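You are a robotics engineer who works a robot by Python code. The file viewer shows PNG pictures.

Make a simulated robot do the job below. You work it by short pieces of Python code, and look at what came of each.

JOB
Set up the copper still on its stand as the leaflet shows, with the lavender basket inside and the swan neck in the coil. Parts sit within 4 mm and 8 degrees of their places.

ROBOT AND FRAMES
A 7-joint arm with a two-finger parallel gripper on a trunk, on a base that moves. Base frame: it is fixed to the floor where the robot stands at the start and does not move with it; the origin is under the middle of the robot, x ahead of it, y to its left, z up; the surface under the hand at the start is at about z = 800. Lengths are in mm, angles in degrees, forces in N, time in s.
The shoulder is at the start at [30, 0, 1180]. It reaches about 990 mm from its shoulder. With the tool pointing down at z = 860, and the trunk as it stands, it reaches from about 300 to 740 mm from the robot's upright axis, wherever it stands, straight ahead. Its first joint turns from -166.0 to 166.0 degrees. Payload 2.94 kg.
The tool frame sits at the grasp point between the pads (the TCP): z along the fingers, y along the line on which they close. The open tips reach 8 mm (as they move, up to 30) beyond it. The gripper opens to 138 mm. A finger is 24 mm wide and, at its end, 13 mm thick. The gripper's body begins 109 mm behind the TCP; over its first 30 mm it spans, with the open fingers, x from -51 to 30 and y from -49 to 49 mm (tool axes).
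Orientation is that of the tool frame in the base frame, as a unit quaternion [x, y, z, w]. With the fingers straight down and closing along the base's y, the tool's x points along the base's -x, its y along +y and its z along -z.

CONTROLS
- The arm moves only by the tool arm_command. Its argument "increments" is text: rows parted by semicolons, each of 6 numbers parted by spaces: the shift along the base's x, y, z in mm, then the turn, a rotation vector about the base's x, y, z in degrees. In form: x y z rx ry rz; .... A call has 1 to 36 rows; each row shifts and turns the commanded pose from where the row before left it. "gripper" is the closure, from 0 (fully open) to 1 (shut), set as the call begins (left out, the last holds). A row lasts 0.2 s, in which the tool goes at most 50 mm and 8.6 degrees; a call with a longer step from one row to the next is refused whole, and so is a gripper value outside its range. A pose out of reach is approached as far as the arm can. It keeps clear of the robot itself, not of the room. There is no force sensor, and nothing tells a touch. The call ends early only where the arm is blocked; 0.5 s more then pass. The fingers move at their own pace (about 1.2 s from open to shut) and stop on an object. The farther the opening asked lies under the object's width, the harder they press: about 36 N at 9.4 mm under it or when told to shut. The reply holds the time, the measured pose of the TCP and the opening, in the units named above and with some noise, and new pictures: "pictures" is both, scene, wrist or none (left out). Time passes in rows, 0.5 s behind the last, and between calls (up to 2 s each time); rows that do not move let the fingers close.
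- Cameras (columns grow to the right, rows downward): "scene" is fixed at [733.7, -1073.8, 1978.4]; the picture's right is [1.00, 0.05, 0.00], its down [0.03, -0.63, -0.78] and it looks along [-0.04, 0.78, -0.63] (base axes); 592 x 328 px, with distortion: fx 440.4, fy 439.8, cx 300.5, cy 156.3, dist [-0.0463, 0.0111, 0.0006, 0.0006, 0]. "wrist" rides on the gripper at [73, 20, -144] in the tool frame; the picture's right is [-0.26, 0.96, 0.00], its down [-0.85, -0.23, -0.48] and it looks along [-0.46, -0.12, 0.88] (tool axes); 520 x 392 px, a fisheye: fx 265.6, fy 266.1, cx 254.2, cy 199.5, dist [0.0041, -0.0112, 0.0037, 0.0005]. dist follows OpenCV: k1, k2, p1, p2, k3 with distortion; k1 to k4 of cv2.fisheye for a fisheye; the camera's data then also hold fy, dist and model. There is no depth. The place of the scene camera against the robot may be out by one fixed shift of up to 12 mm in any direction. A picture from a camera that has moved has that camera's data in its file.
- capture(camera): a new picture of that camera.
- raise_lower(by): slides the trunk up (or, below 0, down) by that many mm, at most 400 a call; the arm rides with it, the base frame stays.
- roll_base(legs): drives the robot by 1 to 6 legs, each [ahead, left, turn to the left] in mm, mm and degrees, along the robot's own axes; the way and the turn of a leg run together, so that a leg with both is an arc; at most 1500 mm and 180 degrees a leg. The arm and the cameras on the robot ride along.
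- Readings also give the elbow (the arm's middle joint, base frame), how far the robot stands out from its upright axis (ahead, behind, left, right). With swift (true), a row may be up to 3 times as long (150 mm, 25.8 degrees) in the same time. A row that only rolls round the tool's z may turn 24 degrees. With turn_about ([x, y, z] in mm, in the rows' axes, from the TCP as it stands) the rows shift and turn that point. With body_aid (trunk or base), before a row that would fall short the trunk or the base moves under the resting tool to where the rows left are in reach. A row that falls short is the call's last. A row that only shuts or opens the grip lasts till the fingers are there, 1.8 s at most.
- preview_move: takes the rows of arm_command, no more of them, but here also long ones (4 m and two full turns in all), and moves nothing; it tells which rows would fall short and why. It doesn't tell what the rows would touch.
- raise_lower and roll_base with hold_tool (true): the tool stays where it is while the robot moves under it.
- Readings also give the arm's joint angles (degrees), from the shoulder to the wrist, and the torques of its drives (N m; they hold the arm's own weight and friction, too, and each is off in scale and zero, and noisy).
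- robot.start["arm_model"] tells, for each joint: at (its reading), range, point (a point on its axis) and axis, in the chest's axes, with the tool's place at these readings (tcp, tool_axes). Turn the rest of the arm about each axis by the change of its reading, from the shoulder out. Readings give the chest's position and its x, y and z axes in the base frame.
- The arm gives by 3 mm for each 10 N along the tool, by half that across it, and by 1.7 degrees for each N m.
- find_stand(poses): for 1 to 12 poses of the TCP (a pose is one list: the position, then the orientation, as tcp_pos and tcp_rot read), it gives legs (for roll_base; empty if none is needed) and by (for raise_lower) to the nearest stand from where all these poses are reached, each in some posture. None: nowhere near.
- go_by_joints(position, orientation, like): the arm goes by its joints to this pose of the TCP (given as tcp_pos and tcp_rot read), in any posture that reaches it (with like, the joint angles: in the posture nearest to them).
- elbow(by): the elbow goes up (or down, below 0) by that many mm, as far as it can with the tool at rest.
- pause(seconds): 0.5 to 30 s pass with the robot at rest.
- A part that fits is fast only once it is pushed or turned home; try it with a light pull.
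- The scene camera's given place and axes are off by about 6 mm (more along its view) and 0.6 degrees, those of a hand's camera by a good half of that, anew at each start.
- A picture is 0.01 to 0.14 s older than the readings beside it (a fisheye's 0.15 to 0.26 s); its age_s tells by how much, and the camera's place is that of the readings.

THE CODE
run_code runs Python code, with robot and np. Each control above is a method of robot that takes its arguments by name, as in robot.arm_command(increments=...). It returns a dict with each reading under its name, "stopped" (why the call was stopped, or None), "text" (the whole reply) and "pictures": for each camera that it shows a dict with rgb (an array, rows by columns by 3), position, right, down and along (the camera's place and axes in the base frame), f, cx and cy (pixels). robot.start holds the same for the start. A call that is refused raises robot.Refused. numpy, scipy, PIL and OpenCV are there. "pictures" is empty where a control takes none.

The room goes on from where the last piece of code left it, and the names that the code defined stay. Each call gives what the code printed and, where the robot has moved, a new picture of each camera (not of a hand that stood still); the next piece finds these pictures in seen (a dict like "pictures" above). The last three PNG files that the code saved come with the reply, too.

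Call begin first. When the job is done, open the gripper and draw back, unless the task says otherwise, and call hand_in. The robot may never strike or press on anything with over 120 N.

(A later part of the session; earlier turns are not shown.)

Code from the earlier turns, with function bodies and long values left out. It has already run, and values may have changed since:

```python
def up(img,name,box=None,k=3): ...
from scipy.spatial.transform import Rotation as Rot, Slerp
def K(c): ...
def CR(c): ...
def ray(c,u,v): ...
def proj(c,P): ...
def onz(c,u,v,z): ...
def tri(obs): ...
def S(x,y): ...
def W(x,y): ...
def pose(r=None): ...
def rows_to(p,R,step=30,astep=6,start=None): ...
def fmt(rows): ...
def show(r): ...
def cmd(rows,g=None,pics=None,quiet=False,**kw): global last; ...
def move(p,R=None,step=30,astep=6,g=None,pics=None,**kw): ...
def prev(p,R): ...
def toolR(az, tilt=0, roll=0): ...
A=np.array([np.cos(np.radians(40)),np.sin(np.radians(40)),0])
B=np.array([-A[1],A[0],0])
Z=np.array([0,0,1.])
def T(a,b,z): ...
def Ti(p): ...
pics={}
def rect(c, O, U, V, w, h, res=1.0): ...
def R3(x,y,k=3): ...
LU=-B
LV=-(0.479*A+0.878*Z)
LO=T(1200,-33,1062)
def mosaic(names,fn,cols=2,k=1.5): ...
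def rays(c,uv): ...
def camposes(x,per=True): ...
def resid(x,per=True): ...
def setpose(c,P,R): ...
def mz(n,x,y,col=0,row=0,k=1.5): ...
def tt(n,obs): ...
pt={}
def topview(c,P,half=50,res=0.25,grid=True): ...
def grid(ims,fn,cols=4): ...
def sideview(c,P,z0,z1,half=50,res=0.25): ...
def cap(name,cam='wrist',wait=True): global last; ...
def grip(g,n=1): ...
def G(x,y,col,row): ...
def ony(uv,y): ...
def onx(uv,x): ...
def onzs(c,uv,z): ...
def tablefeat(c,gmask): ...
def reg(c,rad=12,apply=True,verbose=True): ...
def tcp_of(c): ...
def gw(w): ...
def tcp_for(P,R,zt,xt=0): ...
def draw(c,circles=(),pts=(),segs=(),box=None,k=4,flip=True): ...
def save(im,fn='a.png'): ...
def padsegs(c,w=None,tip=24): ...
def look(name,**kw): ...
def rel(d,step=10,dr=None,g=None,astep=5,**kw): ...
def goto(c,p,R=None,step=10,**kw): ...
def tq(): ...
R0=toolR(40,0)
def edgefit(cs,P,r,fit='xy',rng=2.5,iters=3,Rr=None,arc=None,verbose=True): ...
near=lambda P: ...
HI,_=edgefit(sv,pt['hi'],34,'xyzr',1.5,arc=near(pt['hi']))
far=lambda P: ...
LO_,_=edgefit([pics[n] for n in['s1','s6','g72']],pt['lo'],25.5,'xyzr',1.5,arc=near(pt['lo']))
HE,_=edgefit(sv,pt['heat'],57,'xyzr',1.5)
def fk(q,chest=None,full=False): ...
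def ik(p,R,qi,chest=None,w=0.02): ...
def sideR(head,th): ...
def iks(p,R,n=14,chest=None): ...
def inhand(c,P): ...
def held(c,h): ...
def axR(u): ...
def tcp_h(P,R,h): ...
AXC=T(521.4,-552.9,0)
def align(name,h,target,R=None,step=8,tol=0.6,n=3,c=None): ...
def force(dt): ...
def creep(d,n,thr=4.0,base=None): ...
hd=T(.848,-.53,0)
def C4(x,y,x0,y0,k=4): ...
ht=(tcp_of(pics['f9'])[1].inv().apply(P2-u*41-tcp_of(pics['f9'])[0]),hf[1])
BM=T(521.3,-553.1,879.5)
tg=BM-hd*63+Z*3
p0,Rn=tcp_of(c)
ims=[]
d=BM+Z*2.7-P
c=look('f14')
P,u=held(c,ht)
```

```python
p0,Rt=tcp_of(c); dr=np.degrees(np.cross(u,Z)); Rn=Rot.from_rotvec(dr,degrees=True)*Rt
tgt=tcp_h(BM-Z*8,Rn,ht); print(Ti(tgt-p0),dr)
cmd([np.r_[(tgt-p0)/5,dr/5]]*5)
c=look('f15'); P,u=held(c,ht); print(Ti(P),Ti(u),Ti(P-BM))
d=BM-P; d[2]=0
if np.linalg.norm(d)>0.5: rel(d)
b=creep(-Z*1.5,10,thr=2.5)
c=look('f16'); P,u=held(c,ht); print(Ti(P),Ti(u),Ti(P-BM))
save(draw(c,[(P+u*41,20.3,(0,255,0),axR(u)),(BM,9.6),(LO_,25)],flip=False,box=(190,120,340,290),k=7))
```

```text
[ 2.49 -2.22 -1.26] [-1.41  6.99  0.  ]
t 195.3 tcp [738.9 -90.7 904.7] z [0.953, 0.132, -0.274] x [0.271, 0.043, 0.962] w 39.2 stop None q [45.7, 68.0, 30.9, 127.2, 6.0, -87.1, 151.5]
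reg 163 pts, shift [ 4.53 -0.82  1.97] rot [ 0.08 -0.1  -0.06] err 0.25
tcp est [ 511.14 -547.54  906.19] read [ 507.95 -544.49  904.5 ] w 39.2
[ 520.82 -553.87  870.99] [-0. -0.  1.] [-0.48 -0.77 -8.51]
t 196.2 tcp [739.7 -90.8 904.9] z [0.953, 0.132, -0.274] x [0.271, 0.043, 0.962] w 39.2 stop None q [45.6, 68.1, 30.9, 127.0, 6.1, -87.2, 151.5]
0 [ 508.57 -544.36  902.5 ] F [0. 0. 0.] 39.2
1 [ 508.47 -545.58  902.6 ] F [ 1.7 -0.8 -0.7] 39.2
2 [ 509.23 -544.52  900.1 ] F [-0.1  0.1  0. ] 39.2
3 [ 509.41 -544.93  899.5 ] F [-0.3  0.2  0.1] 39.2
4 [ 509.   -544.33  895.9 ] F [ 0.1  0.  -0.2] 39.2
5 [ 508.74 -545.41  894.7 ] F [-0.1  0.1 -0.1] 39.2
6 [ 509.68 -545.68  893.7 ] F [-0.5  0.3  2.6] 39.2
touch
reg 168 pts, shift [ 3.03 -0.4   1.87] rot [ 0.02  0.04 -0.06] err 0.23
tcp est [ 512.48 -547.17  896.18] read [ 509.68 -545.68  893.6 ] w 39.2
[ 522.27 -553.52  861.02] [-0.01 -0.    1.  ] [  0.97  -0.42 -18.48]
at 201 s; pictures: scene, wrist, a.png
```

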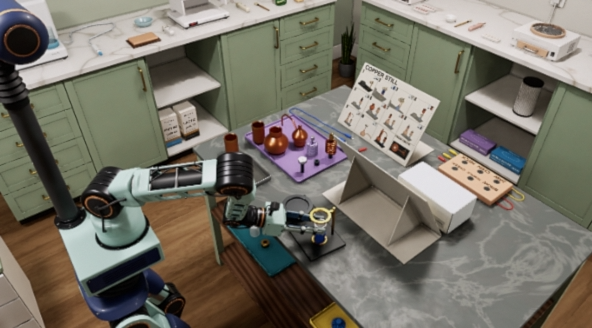

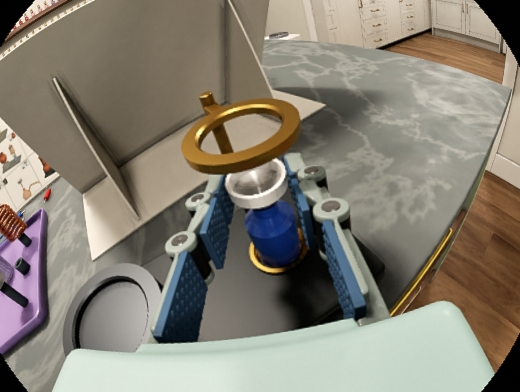

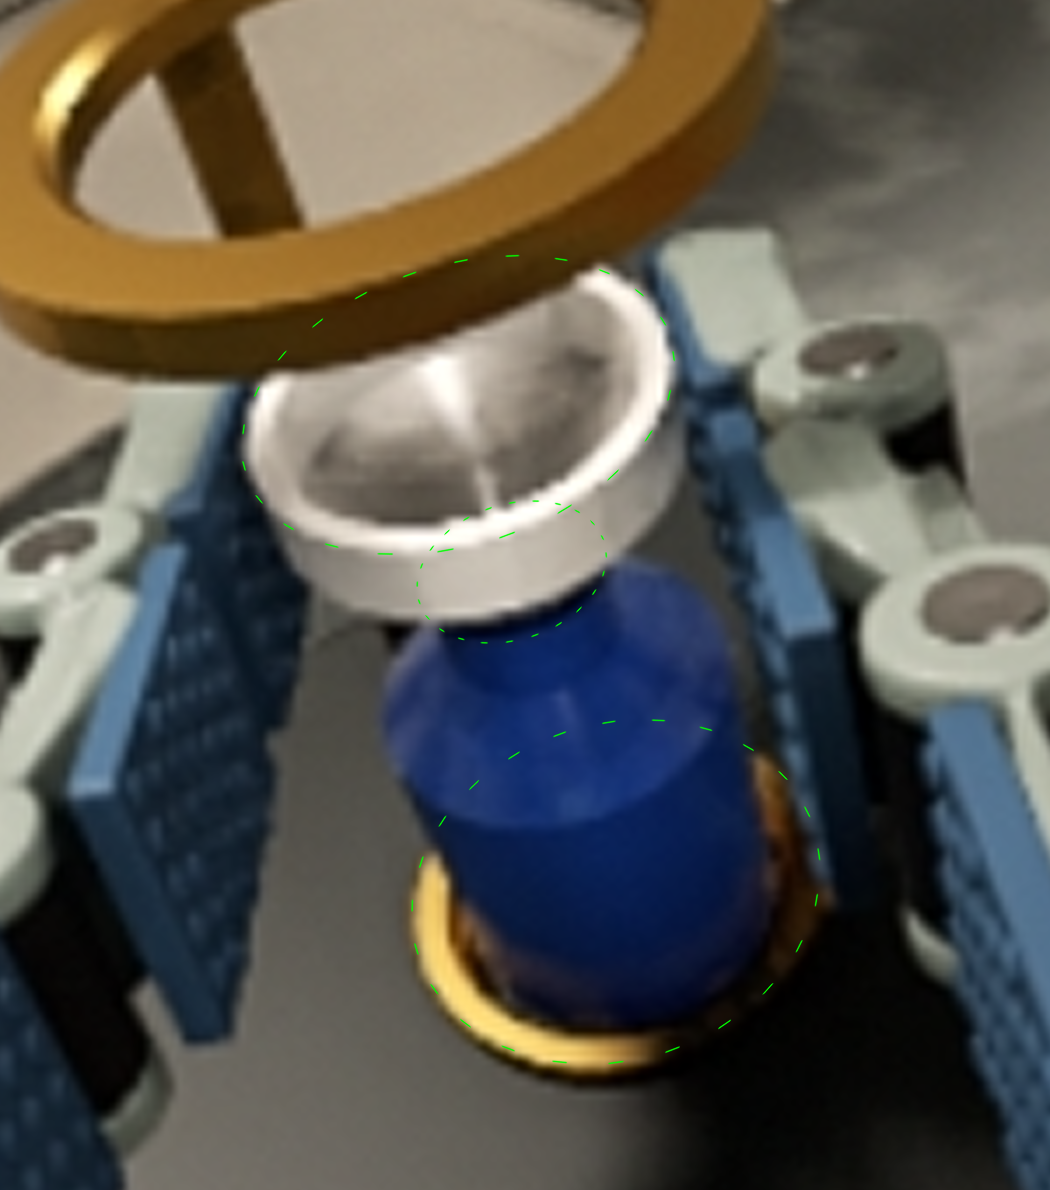

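```python
rel(Z*0.5); grip(gw(58),2); c=look('f17')
rel(-hd*55,step=10); c=look('f18')
p0,Rt=tcp_of(c); goto(c,p0-hd*8+Z*25,sideR(-32,25),step=10); c=look('f19')
FT,_=edgefit([pics['f18'],pics['f19']],AXC+Z*902,20.3,'xyzr',1.5,arc=far(AXC))
ims=[draw(pics[n],[(FT,20.3),(AXC+Z*863,18.5),(LO_,25)],box=(170,70,350,290),k=3,flip=False) for n in('f17','f18','f19')]
grid(ims,'a.png',3)
```

```text
t 201.0 tcp [741.1 -90.4 893.7] z [0.953, 0.131, -0.273] x [0.269, 0.041, 0.962] w 39.2 stop None q [45.3, 69.8, 30.3, 125.9, 5.2, -87.6, 151.6]
t 201.8 tcp [741.1 -90.4 893.6] z [0.953, 0.128, -0.274] x [0.271, 0.041, 0.962] w 57.4 stop None q [45.3, 69.7, 30.3, 125.9, 5.3, -87.6, 151.6]
reg 146 pts, shift [ 3.6  -1.51  0.78] rot [ 0.08 -0.04  0.04] err 0.27
tcp est [ 512.45 -546.9   896.35] read [ 509.68 -545.68  893.7 ] w 57.4
t 203.9 tcp [684.4 -97.4 894.6] z [0.953, 0.132, -0.274] x [0.271, 0.043, 0.962] w 57.4 stop None q [44.9, 71.5, 30.1, 134.0, 4.8, -97.3, 152.2]
reg 145 pts, shift [ 3.43 -1.82  0.89] rot [ 0.19 -0.07 -0.03] err 0.26
tcp est [ 465.55 -517.66  897.37] read [ 461.86 -515.09  894.6 ] w 57.4
t 205.4 tcp [677.8 -97.1 919.5] z [0.897, 0.125, -0.425] x [0.421, 0.06, 0.905] w 57.4 stop None q [49.3, 60.9, 37.0, 139.3, 14.4, -83.8, 149.7]
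reg 221 pts, shift [ 2.39 -1.88  1.43] rot [ 0.13 -0.08  0.03] err 0.25
tcp est [ 458.93 -513.39  920.67] read [ 456.83 -510.35  919.6 ] w 57.4
fit [ 522.18 -554.15  901.45] r 20.40 n 82 med 0.12
at 206 s; pictures: scene, wrist, a.png
```

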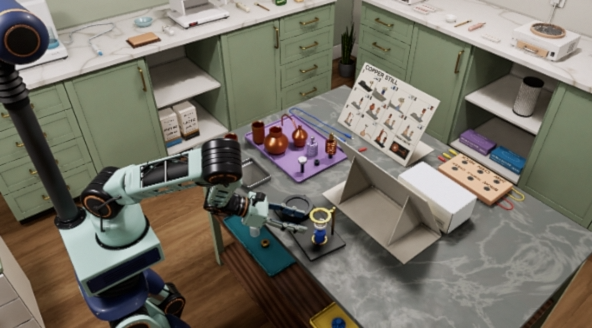

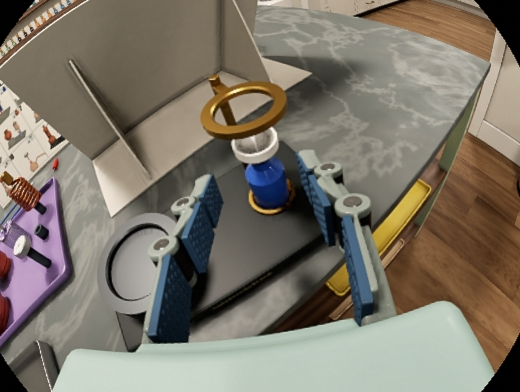

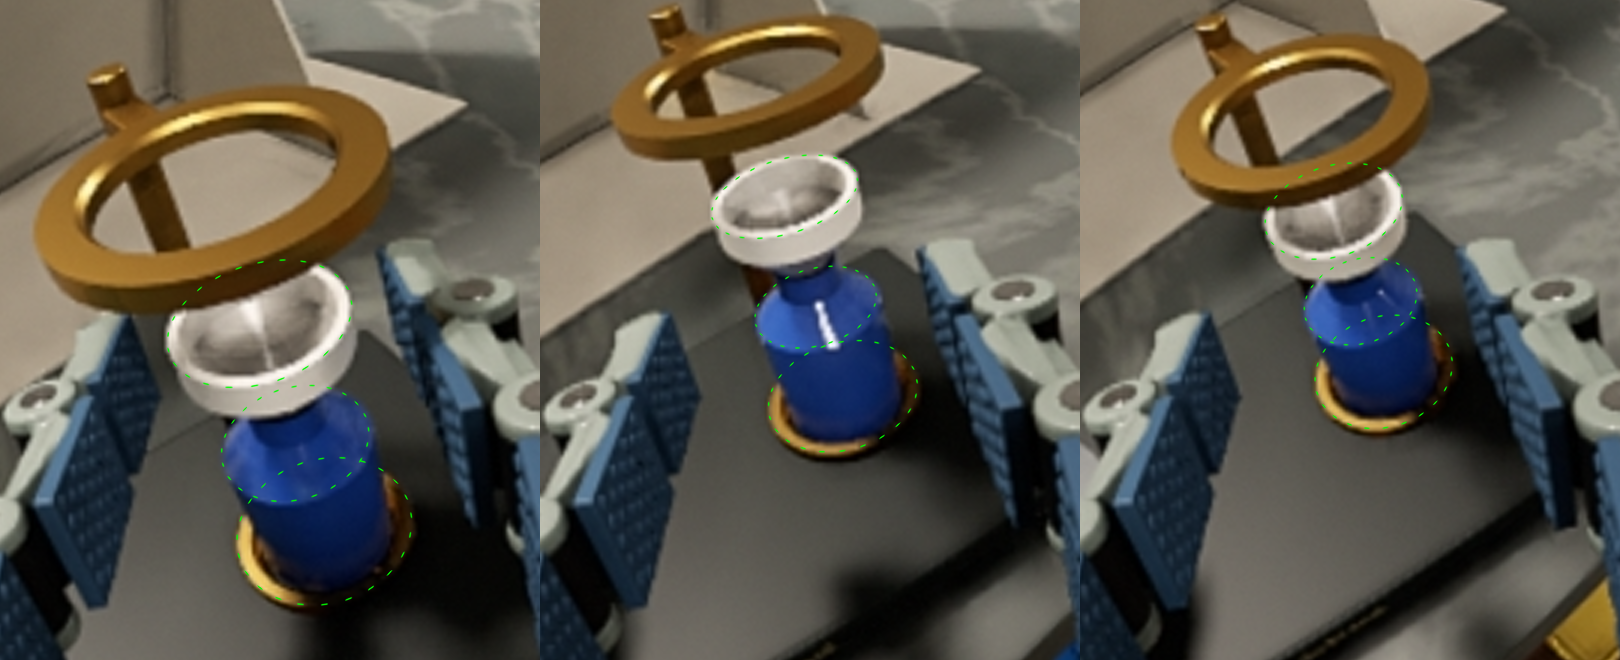

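```python
move(T(470,-400,1000),sideR(-15,35),step=25)
move(T(520,-250,1080),sideR(0,45),step=25)
p=T(540,-150,1080); R=toolR(40,30)
q,e=ik(p,R,np.array([-15,15,0,125,0,10,15])); print(q,e)
last=robot.go_by_joints(position=p.tolist(),orientation=R.as_quat().tolist(),like=q.tolist()); show(last)
R=toolR(40+12,65)
prev(T(545,-90,890),R)
```

```text
t 207.5 tcp [ 614.5   -5.1 1000.4] z [0.74, 0.349, -0.575] x [0.52, 0.245, 0.818] w 57.4 stop None q [52.0, 37.5, 53.6, 145.1, 28.6, -54.6, 141.9]
t 209.5 tcp [ 560.3  142.2 1080.6] z [0.544, 0.452, -0.707] x [0.541, 0.456, 0.707] w 57.4 stop None q [34.8, 20.1, 53.9, 128.2, 72.5, -24.2, 108.7]
[-33.6   21.94 -12.55 106.03 -14.76  25.24  34.03] 0.012470027084925577
t 212.5 tcp [ 510.5  232.2 1080.3] z [0.384, 0.322, -0.866] x [-0.659, -0.561, -0.501] w 57.4 stop None q [-34.1, 22.1, -13.1, 106.1, -14.4, 25.0, 33.5]
every row is in reach
at 212 s; pictures: scene, wrist
```

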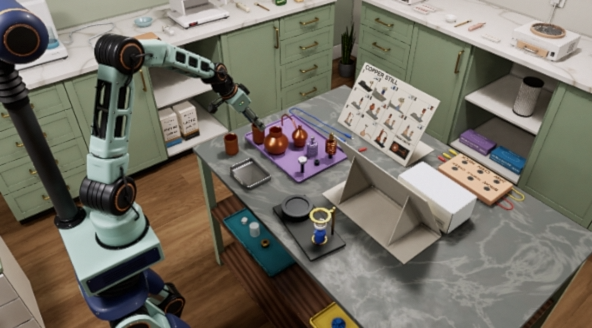

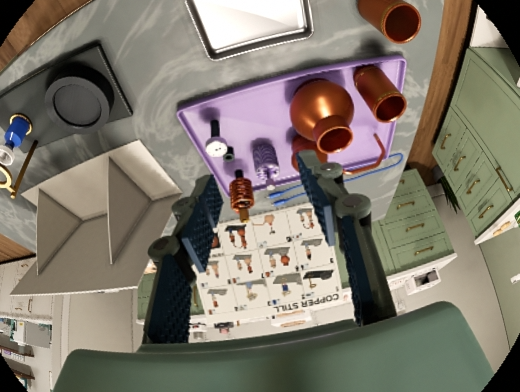

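```python
move(T(545,-100,1000),R,step=25,astep=5,g=gw(110))
move(T(545,-100,895),R,step=20)
c=look('lv1',rad=25)
move(T(600,-185,895),toolR(40+15,65),step=20)
c=look('lv2',rad=25)
CUP=T(541.5,62.3,884)
grid([sideview(pics[v],P,795,945,60,0.3) for P,v in [(CUP,'lv1'),(pt['col'],'lv1'),(pt['pot'],'lv1'),(pt['thermo'],'lv1'),(pt['head'],'lv2'),(pt['basket'],'lv2'),(pt['coil'],'lv2'),(pt['pot'],'lv2')]],'a.png',4)
```

```text
t 214.5 tcp [480.8 275.3 999.5] z [0.559, 0.717, -0.417] x [-0.264, -0.324, -0.909] w 109.8 stop None q [-75.6, 56.3, -53.7, 127.1, 0.7, -43.7, 48.0]
t 216.0 tcp [484.  271.8 894.5] z [0.555, 0.714, -0.426] x [-0.264, -0.335, -0.905] w 109.8 stop None q [-71.7, 72.7, -46.1, 121.1, 10.6, -50.5, 50.1]
reg 49 pts, shift [2.8  1.68 1.22] rot [0.07 0.03 0.1 ] err 0.40
tcp est [ 547.37 -102.14  896.22] read [ 545.21 -103.06  894.7 ] w 109.8
t 218.0 tcp [577.6 244.9 896.7] z [0.518, 0.744, -0.423] x [-0.24, -0.348, -0.906] w 109.8 stop None q [-56.5, 75.1, -49.2, 117.3, -3.9, -61.3, 53.1]
reg 69 pts, shift [3.04 0.67 1.09] rot [0.14 0.03 0.16] err 0.40
tcp est [ 601.62 -183.82  898.01] read [ 598.47 -185.36  896.  ] w 109.8
at 218 s; pictures: scene, wrist, a.png
```

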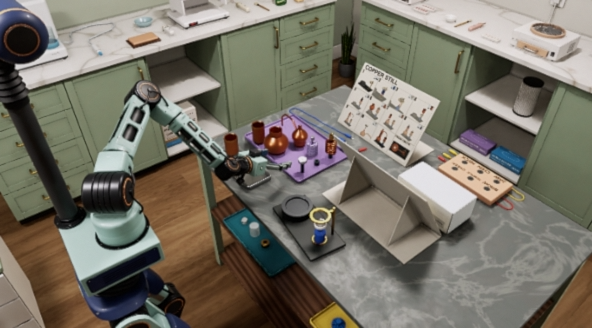

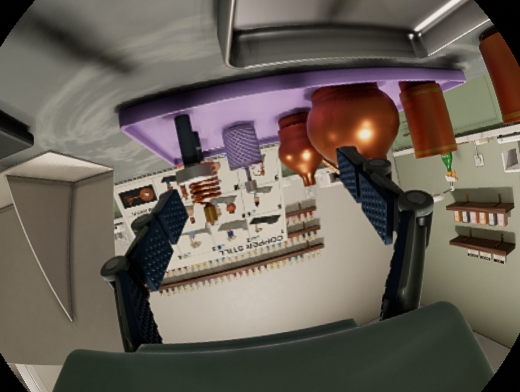

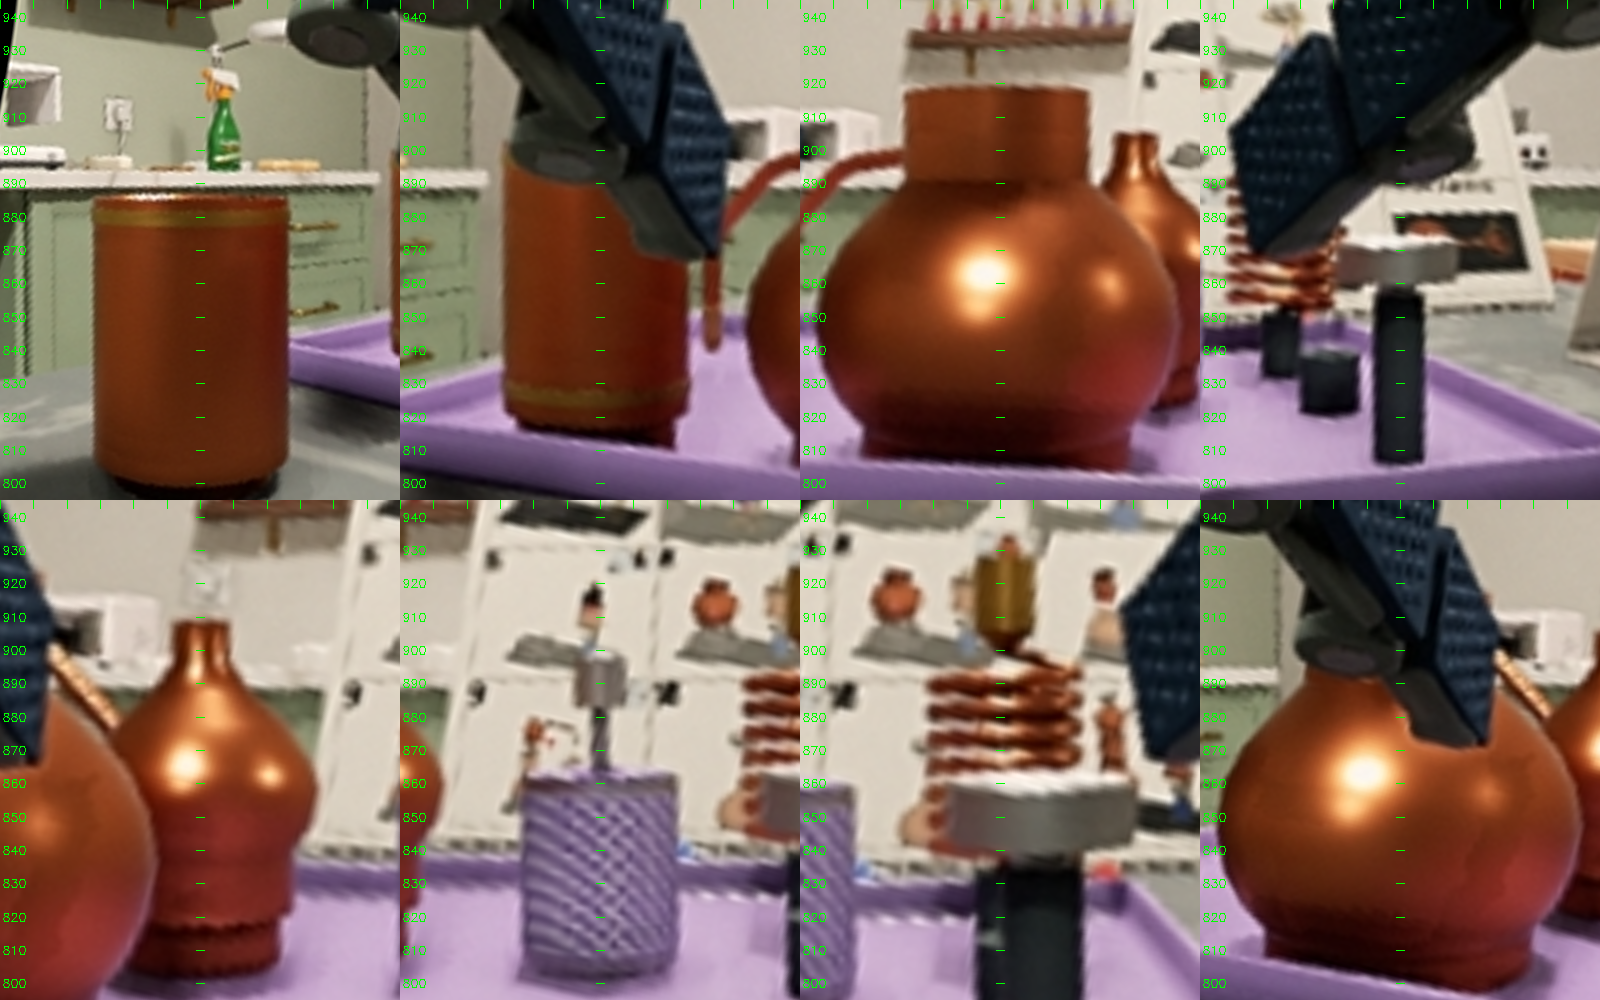

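```python
move(T(560,-190,1030),toolR(50,55),step=25)
move(T(480,-200,1100),toolR(40,0),step=25,astep=6)
last=robot.roll_base(legs=[[158,75,0]]); print(last['robot x, y, heading'],Ti(last['chest position']),last['stopped']); show(last)
move(T(545,55,1040),R0,step=30,g=gw(78))
move(T(543,64,930),R0,step=20)
c=look('c8',rad=20)
Pc,r=edgefit(c,T(543,64,884.5),28,'xyr',4)
save(draw(c,[(Pc,r),(Pc,29)],segs=padsegs(c,tip=21),box=(130,60,400,330),k=4))
```

```text
t 220.1 tcp [ 551.   217.2 1029.1] z [0.528, 0.627, -0.573] x [-0.361, -0.444, -0.82] w 109.8 stop None q [-66.5, 45.8, -60.5, 126.7, -30.7, -36.7, 60.1]
t 222.7 tcp [ 496.1  153.5 1101.7] z [-0.002, -0.001, -1.0] x [-0.769, -0.64, 0.002] w 109.8 stop None q [-60.5, 47.5, -74.4, 89.4, -133.6, -79.0, 160.9]
[247.4, -124.4, 39.4] [ 104.99 -254.01 1180.  ] None
t 224.4 tcp [ 569.   313.  1100.5] z [-0.002, -0.001, -1.0] x [-0.766, -0.643, 0.002] w 109.8 stop None q [-60.6, 47.4, -74.4, 89.5, -133.7, -79.0, 160.9]
t 227.1 tcp [ 381.9  389.5 1040.1] z [-0.002, -0.001, -1.0] x [-0.766, -0.643, 0.002] w 77.6 stop None q [-86.6, 64.1, -85.8, 95.4, -115.5, -83.9, 172.7]
t 228.8 tcp [374.4 398.3 928.7] z [-0.001, -0.003, -1.0] x [-0.766, -0.643, 0.003] w 77.6 stop None q [-85.2, 72.4, -76.8, 97.9, -106.3, -75.2, 170.8]
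reg 110 pts, shift [-1.39  0.07 -0.18] rot [-0.05  0.12  0.1 ] err 0.31
tcp est [541.98  64.19 929.46] read [542.98  64.33 928.6 ] w 77.6
fit [539.19  62.13 884.5 ] r 26.47 n 87 med 0.18
at 229 s; pictures: scene, wrist, a.png
```

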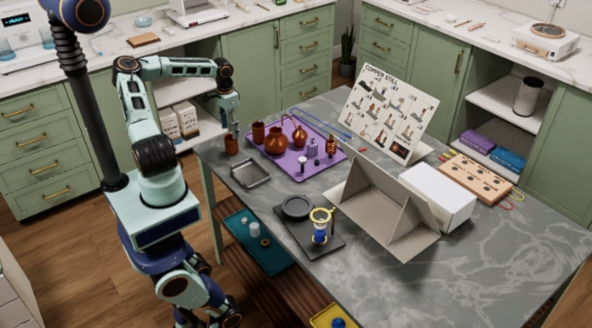

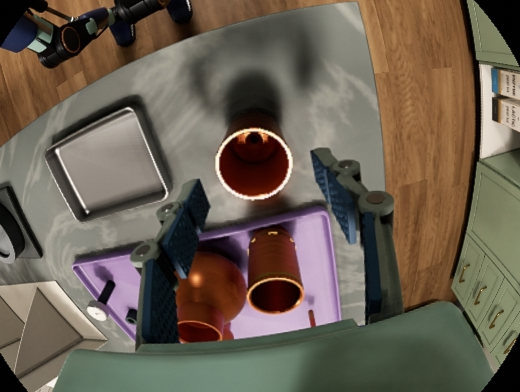

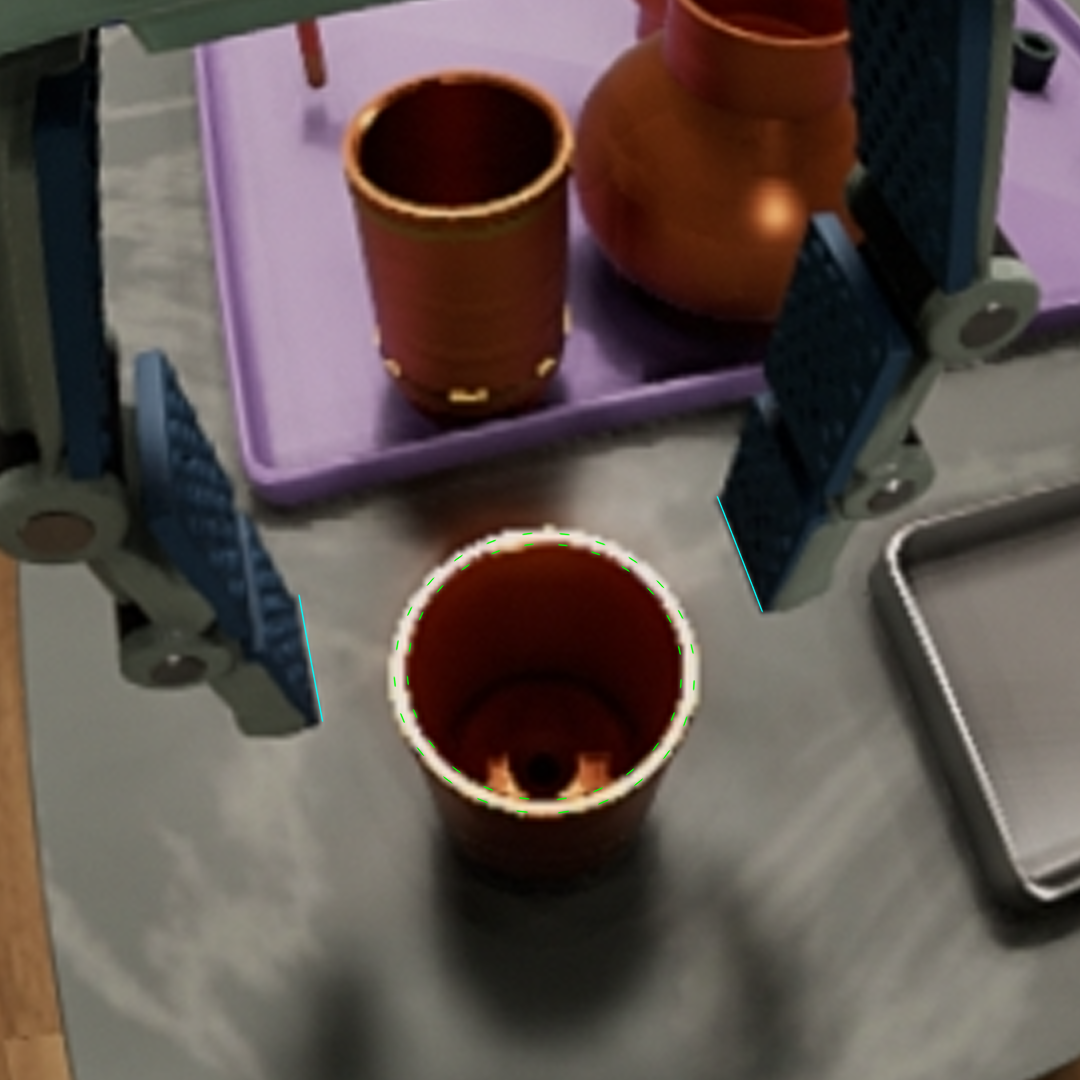

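```python
rel(Z*170,step=30)
p=T(520,0,1100); q,e=ik(p,R0,np.array([-32,15,0,105,0,58,32])); print(q,e)
last=robot.go_by_joints(position=p.tolist(),orientation=R0.as_quat().tolist(),like=q.tolist()); show(last)
move(np.r_[Pc[:2],1000],R0,step=30)
move(np.r_[Pc[:2],925],R0,step=20)
c=look('c9',rad=20)
Pc,r=edgefit([c,pics['c8']],Pc,26.5,'xyzr',2)
Pc2,r=edgefit(c,np.r_[Pc[:2],884.5],26.5,'xyr',2)
save(draw(c,[(Pc2,r),(Pc2,29)],segs=padsegs(c,tip=21),box=(130,60,400,330),k=4))
```

```text
t 230.9 tcp [ 374.5  398.7 1103.1] z [0.002, 0.005, -1.0] x [-0.766, -0.643, -0.005] w 77.6 stop None q [-86.0, 69.7, -98.8, 89.9, -110.3, -98.1, 172.4]
[-33.65  17.31   0.75 102.37  -0.26  60.31  33.81] 0.0009443019178853212
t 236.5 tcp [ 397.6  333.6 1099.8] z [-0.002, -0.001, -1.0] x [-0.765, -0.645, 0.002] w 77.6 stop None q [-34.9, 17.3, -0.9, 102.1, 0.3, 60.7, 33.1]
t 237.7 tcp [ 375.   393.6 1000.3] z [-0.001, -0.004, -1.0] x [-0.766, -0.643, 0.003] w 77.6 stop None q [-38.5, 32.2, 0.2, 97.0, -0.2, 51.0, 38.1]
t 239.0 tcp [372.6 393.9 924.2] z [-0.001, 0.004, -1.0] x [-0.766, -0.643, -0.001] w 77.6 stop None q [-38.5, 39.4, 0.4, 99.3, -0.1, 41.0, 38.2]
reg 130 pts, shift [-0.68  0.67  0.53] rot [-0.05  0.07  0.05] err 0.33
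tcp est [537.53  62.36 924.25] read [538.56  62.17 924.3 ] w 77.6
fit [538.54  62.33 886.24] r 26.21 n 176 med 0.20
fit [539.23  62.18 884.5 ] r 26.42 n 89 med 0.20
at 239 s; pictures: scene, wrist, a.png
```

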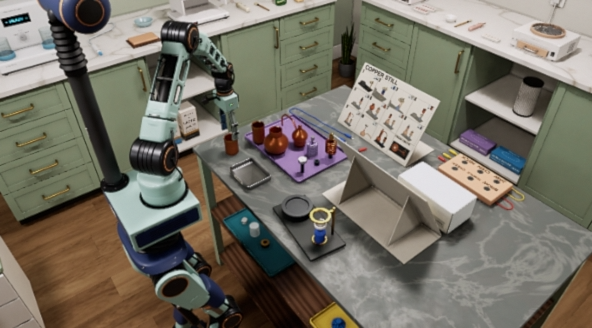

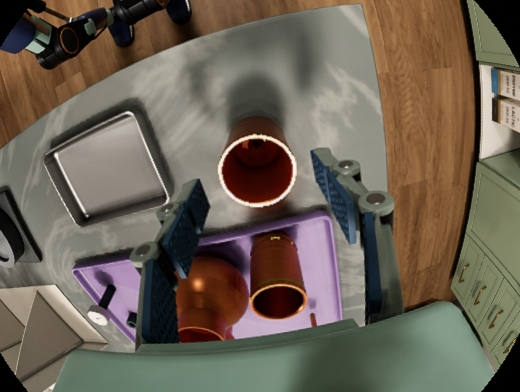

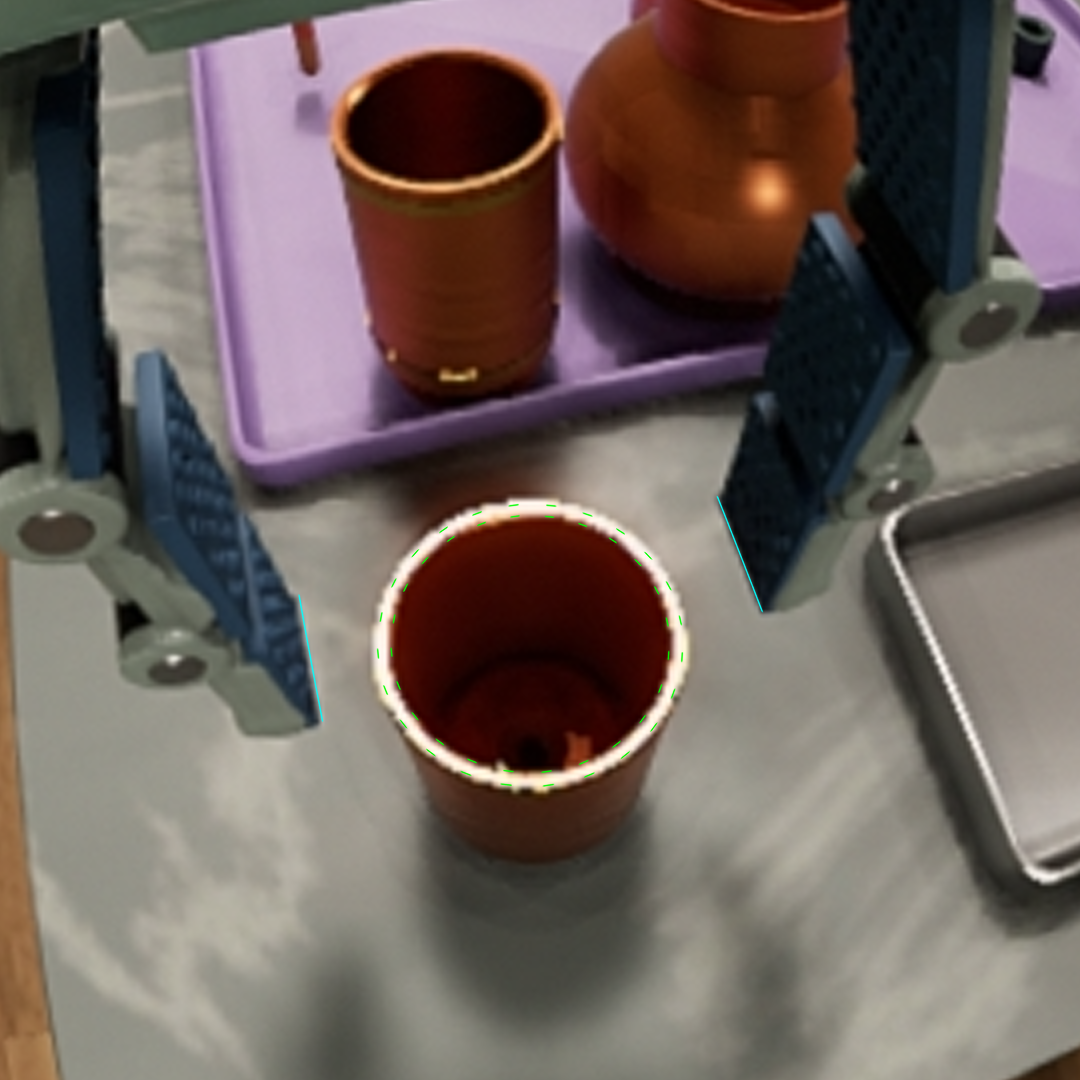

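```python
CUP=T(538.9,62.2,885.3)
goto(c,np.r_[CUP[:2],878],R0,step=10); c=look('c10')
grip(gw(50),2); c=look('c11')
Pc,r=edgefit(c,CUP,26.4,'xyr',2)
hc=inhand(c,Pc-Z*82.3); print(hc)
rel(Z*20,step=7); rel(Z*160,step=25)
move(tcp_h(AXC+Z*985,R0,hc),R0,step=30)
c=look('c12'); P,u=held(c,hc); print(Ti(P),Ti(u))
edgefit(c,P+u*82.3,26.4,'xyr',2,Rr=axR(u)); print(Ti(P+u*82.3))
save(draw(c,[(P+u*82.3,26.4),(P,24),(P+u*7,29),(HI,34),(HE,56.4)],box=(60,60,400,360),k=4))
```

```text
t 240.8 tcp [373.5 395.2 877.2] z [0.008, 0.003, -1.0] x [-0.766, -0.643, -0.008] w 77.6 stop None q [-38.4, 44.9, 0.8, 98.8, -1.5, 36.1, 39.4]
reg 92 pts, shift [-0.3   0.24  0.05] rot [0.   0.03 0.06] err 0.39
tcp est [539.15  62.52 878.  ] read [539.93  62.71 877.6 ] w 77.6
t 242.2 tcp [373.5 394.9 877.7] z [0.008, 0.003, -1.0] x [-0.771, -0.636, -0.008] w 56.6 stop None q [-38.5, 44.8, 0.6, 98.9, -1.4, 36.1, 39.8]
reg 99 pts, shift [-1.72 -0.17 -0.16] rot [-0.    0.03  0.1 ] err 0.36
tcp est [538.96  62.34 878.16] read [539.94  62.57 877.7 ] w 56.6
fit [539.2   62.64 885.3 ] r 26.68 n 78 med 0.20
(array([ 0.29,  0.42, 75.16]), array([-0.01, -0.  , -1.  ]))
t 243.7 tcp [374.4 396.3 898.7] z [0.008, 0.003, -1.0] x [-0.771, -0.636, -0.008] w 56.6 stop None q [-38.5, 42.5, 0.7, 99.0, -1.3, 38.3, 39.8]
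t 245.6 tcp [ 373.7  395.1 1061.2] z [0.005, 0.004, -1.0] x [-0.771, -0.636, -0.006] w 56.6 stop None q [-38.2, 27.4, 1.0, 93.7, -1.0, 58.6, 39.4]
t 250.3 tcp [ 754.3  -87.3 1057.1] z [0.006, -0.004, -1.0] x [-0.767, -0.641, -0.002] w 56.6 stop None q [22.8, 24.9, -18.0, 100.0, 8.9, 56.2, -44.8]
reg 379 pts, shift [ 0.34 -1.27 -1.48] rot [ 0.01 -0.17 -0.24] err 0.24
tcp est [ 522.24 -553.68 1056.44] read [ 521.69 -551.45 1057.5 ] w 56.6
[ 522.15 -553.81  981.28] [0.   0.01 1.  ]
fit [ 521.61 -553.2  1063.57] r 26.00 n 79 med 0.27
[ 522.51 -553.33 1063.57]
at 251 s; pictures: scene, wrist, a.png
```

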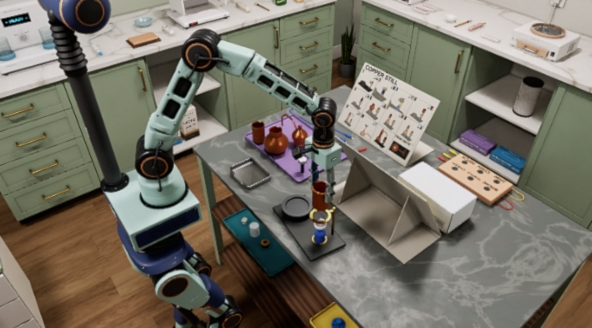

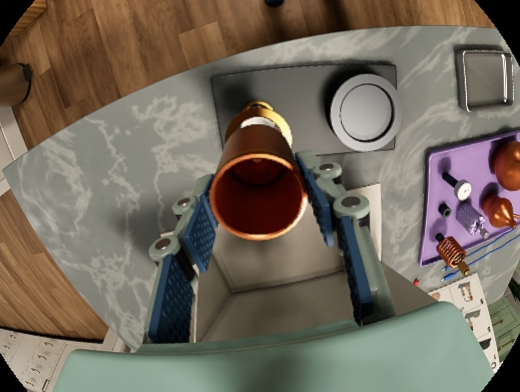

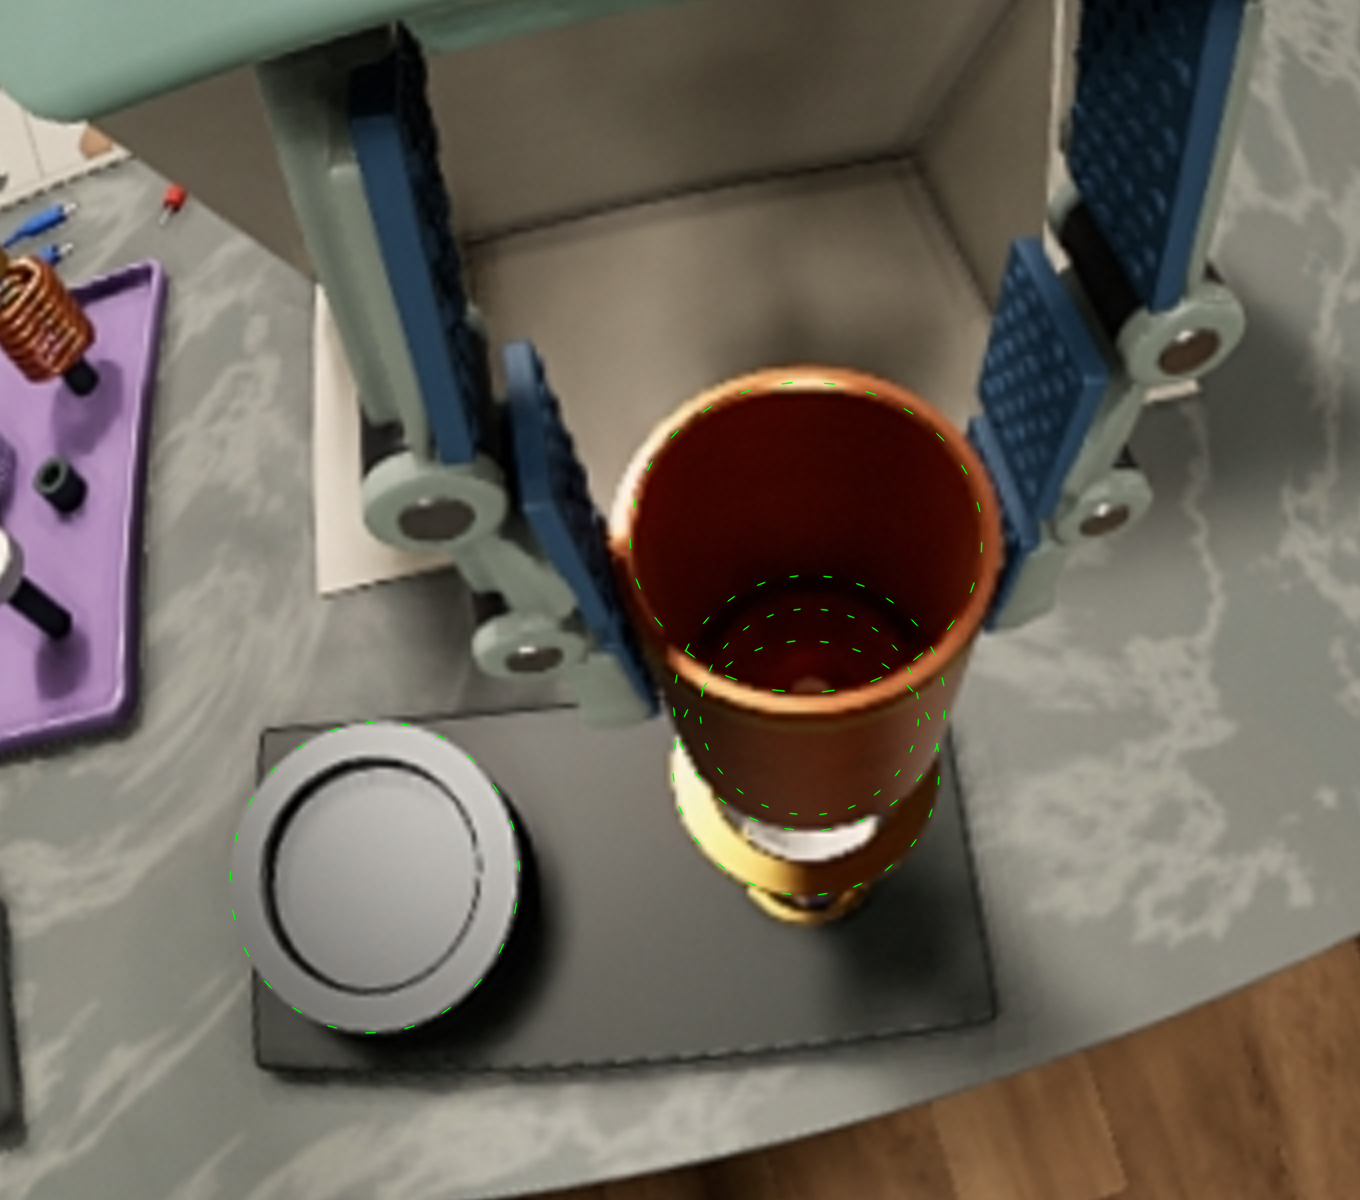

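```python
AXC=T(521.5,-553.2,0)
c=align('c13',hc,AXC+Z*944,c=c,step=8)
b=creep(-Z*1.7,10,thr=3.5)
c=look('c14'); P,u=held(c,hc); print(Ti(P),Ti(u))
save(draw(c,[(P+u*82.3,26.4),(P+u*7,29),(HI,34)],box=(150,100,370,320),k=5))
```

```text
part at [ 522.15 -553.81  981.28] err [ -0.65   0.61 -37.28] tilt [ 0.34 -0.25  0.  ]
reg 395 pts, shift [-0.25 -1.42 -0.52] rot [ 0.05 -0.04 -0.12] err 0.26
tcp est [ 522.01 -552.5  1020.24] read [ 521.35 -551.69 1021.3 ] w 56.6
  part at [ 521.64 -552.34  945.08] err [-0.14 -0.86 -1.08] tilt [ 0.11 -0.47  0.  ]
reg 379 pts, shift [ 0.85 -0.61 -0.34] rot [-0.01 -0.06 -0.04] err 0.26
tcp est [ 521.42 -553.31 1019.73] read [ 520.73 -551.82 1020.6 ] w 56.6
  part at [ 521.05 -553.16  944.57] err [ 0.45 -0.04 -0.57] tilt [ 0.12 -0.46  0.  ]
0 [ 522.21 -551.76 1017.3 ] F [0. 0. 0.] 56.6
1 [ 521.57 -553.3  1015.7 ] F [ 0.   0.2 -0. ] 56.6
2 [ 521.27 -553.19 1016.5 ] F [-0.1  0.1  1.1] 56.6
3 [ 522.35 -553.31 1013.5 ] F [ 0.  -0.3 -0.3] 56.6
4 [ 522.45 -552.87 1012.2 ] F [-0.   0.2 -0.7] 56.6
5 [ 522.1  -552.97 1011.  ] F [ 0.2  0.4 -0.1] 56.6
6 [ 522.45 -553.65 1008.3 ] F [-0.3  0.3  0.3] 56.6
7 [ 522.07 -553.33 1008.8 ] F [ 0.8 -0.7  1.3] 56.6
8 [ 522.   -553.41 1008.7 ] F [-0.4 -0.3  6.2] 56.6
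touch
reg 403 pts, shift [ 0.95 -0.45  0.32] rot [-0.03 -0.05 -0.12] err 0.27
tcp est [ 522.15 -553.89 1006.87] read [ 522.01 -553.55 1008.7 ] w 56.6
[ 521.92 -553.55  931.7 ] [ 0.01 -0.    1.  ]
at 259 s; pictures: scene, wrist, a.png
```

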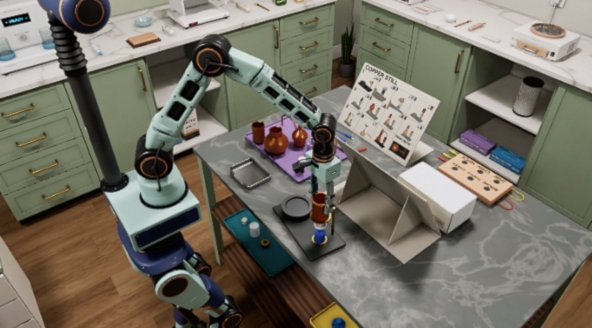

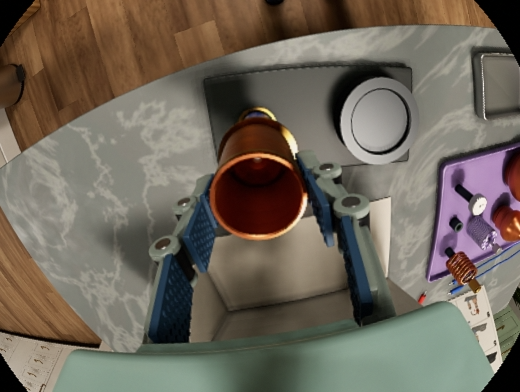

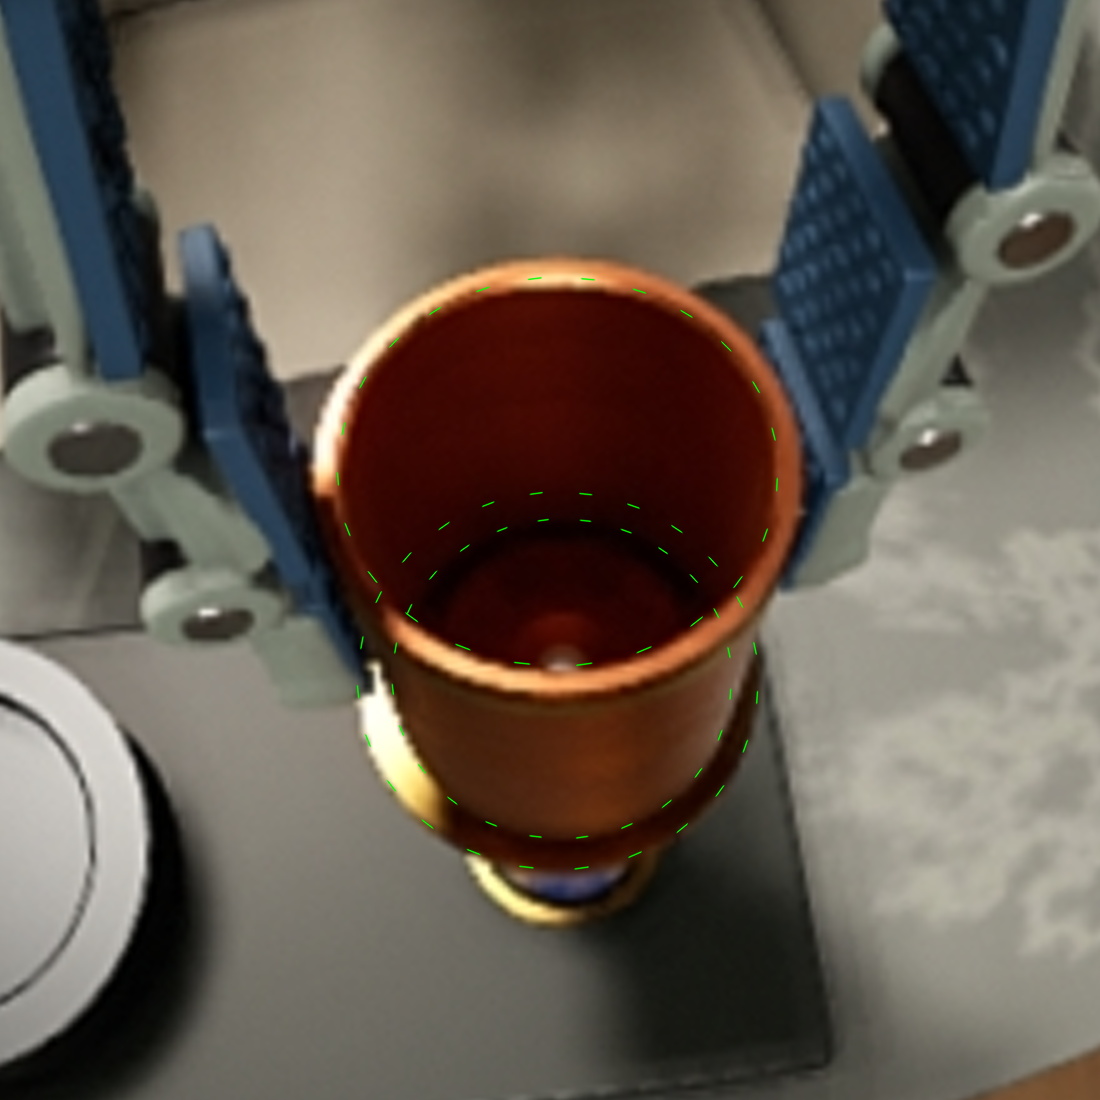

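```python
rel(Z*1.5); grip(gw(80),2); rel(Z*55,step=12); c=look('c15')
rel(Z*30+T(30,30,0),step=15); c2=look('c16')
CT,r=edgefit([c,c2],AXC+Z*1014,26.2,'xyzr',2)
move(T(600,-250,1130),R0,step=30,g=0)
move(T(850,-200,1100),toolR(40-12,35),step=30)
R=toolR(40-22,42); prev(T(1020,-345,925),R)
```

```text
t 259.0 tcp [ 755.7  -88.5 1008.7] z [0.0, 0.0, -1.0] x [-0.763, -0.646, -0.0] w 56.6 stop None q [24.0, 29.2, -16.7, 102.4, 10.5, 49.9, -46.3]
t 260.0 tcp [ 755.3  -87.7 1006.4] z [0.0, 0.0, -1.0] x [-0.763, -0.646, -0.0] w 80.3 stop None q [24.0, 29.3, -16.7, 102.5, 10.6, 49.7, -46.4]
t 261.4 tcp [ 755.1  -86.3 1061.1] z [0.003, -0.001, -1.0] x [-0.763, -0.646, -0.001] w 80.3 stop None q [23.1, 24.6, -17.6, 99.6, 8.6, 57.1, -44.7]
reg 346 pts, shift [ 0.57 -0.42 -0.83] rot [-0.01 -0.04  0.02] err 0.27
tcp est [ 522.49 -552.6  1060.72] read [ 522.97 -551.48 1060.6 ] w 80.3
t 263.1 tcp [ 758.1  -44.3 1092.5] z [0.001, -0.002, -1.0] x [-0.763, -0.646, 0.001] w 80.3 stop None q [18.9, 23.5, -16.8, 95.5, 7.4, 62.0, -38.8]
reg 358 pts, shift [ 0.33 -0.58 -0.58] rot [ 0.   -0.04  0.02] err 0.28
tcp est [ 552.56 -522.63 1091.34] read [ 552.01 -521.54 1092.3 ] w 80.3
fit [ 521.81 -553.56 1012.86] r 26.35 n 180 med 0.29
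t 266.1 tcp [ 618.9  194.  1128.6] z [0.004, -0.011, -1.0] x [-0.765, -0.645, 0.004] w 137.6 stop None q [-8.0, 16.3, -7.5, 98.5, 1.7, 65.6, -0.8]
t 268.3 tcp [ 779.9  394.2 1102.7] z [0.503, 0.277, -0.819] x [-0.723, -0.384, -0.574] w 137.6 stop None q [-19.8, 37.1, -16.2, 80.4, -3.5, 30.4, 23.4]
would fall short: row 7 (row 7: the arm is stretched; short by 10.0 mm and 0.0 degrees; no clear posture reaches the last pose from here; it does with the base 100.0 mm ahead and 0.0 to the left; it does with the tool turned by [22.0, -15.0, 14.0] degrees about the base axes; with body_aid the robot looks for a place from which the rows are in reach)
at 268 s; pictures: scene, wrist
```

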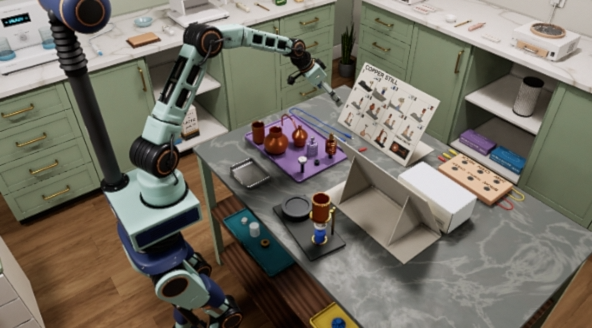

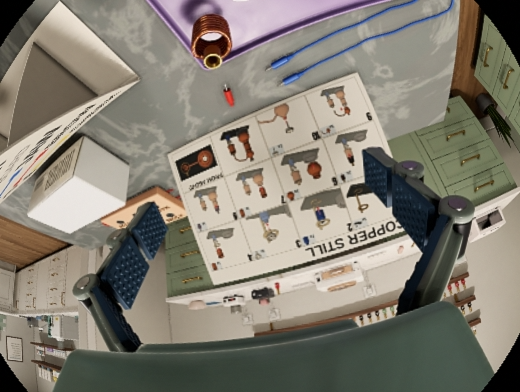

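```python
c=cap('leaf3')
O=LO+LU*310+LV*215
ims=[rect(pics[n],O,LU,LV,112,70,0.14) for n in ['leaf2','leaf1','b1','b4']]
grid(ims,'a.png',2)
E0=T(733,-780,1062)
save(rect(c,E0,B,0.479*A-0.878*Z,440,300,0.5),'b.png')
```

```text
at 269 s; pictures: scene, wrist, a.png, b.png
```

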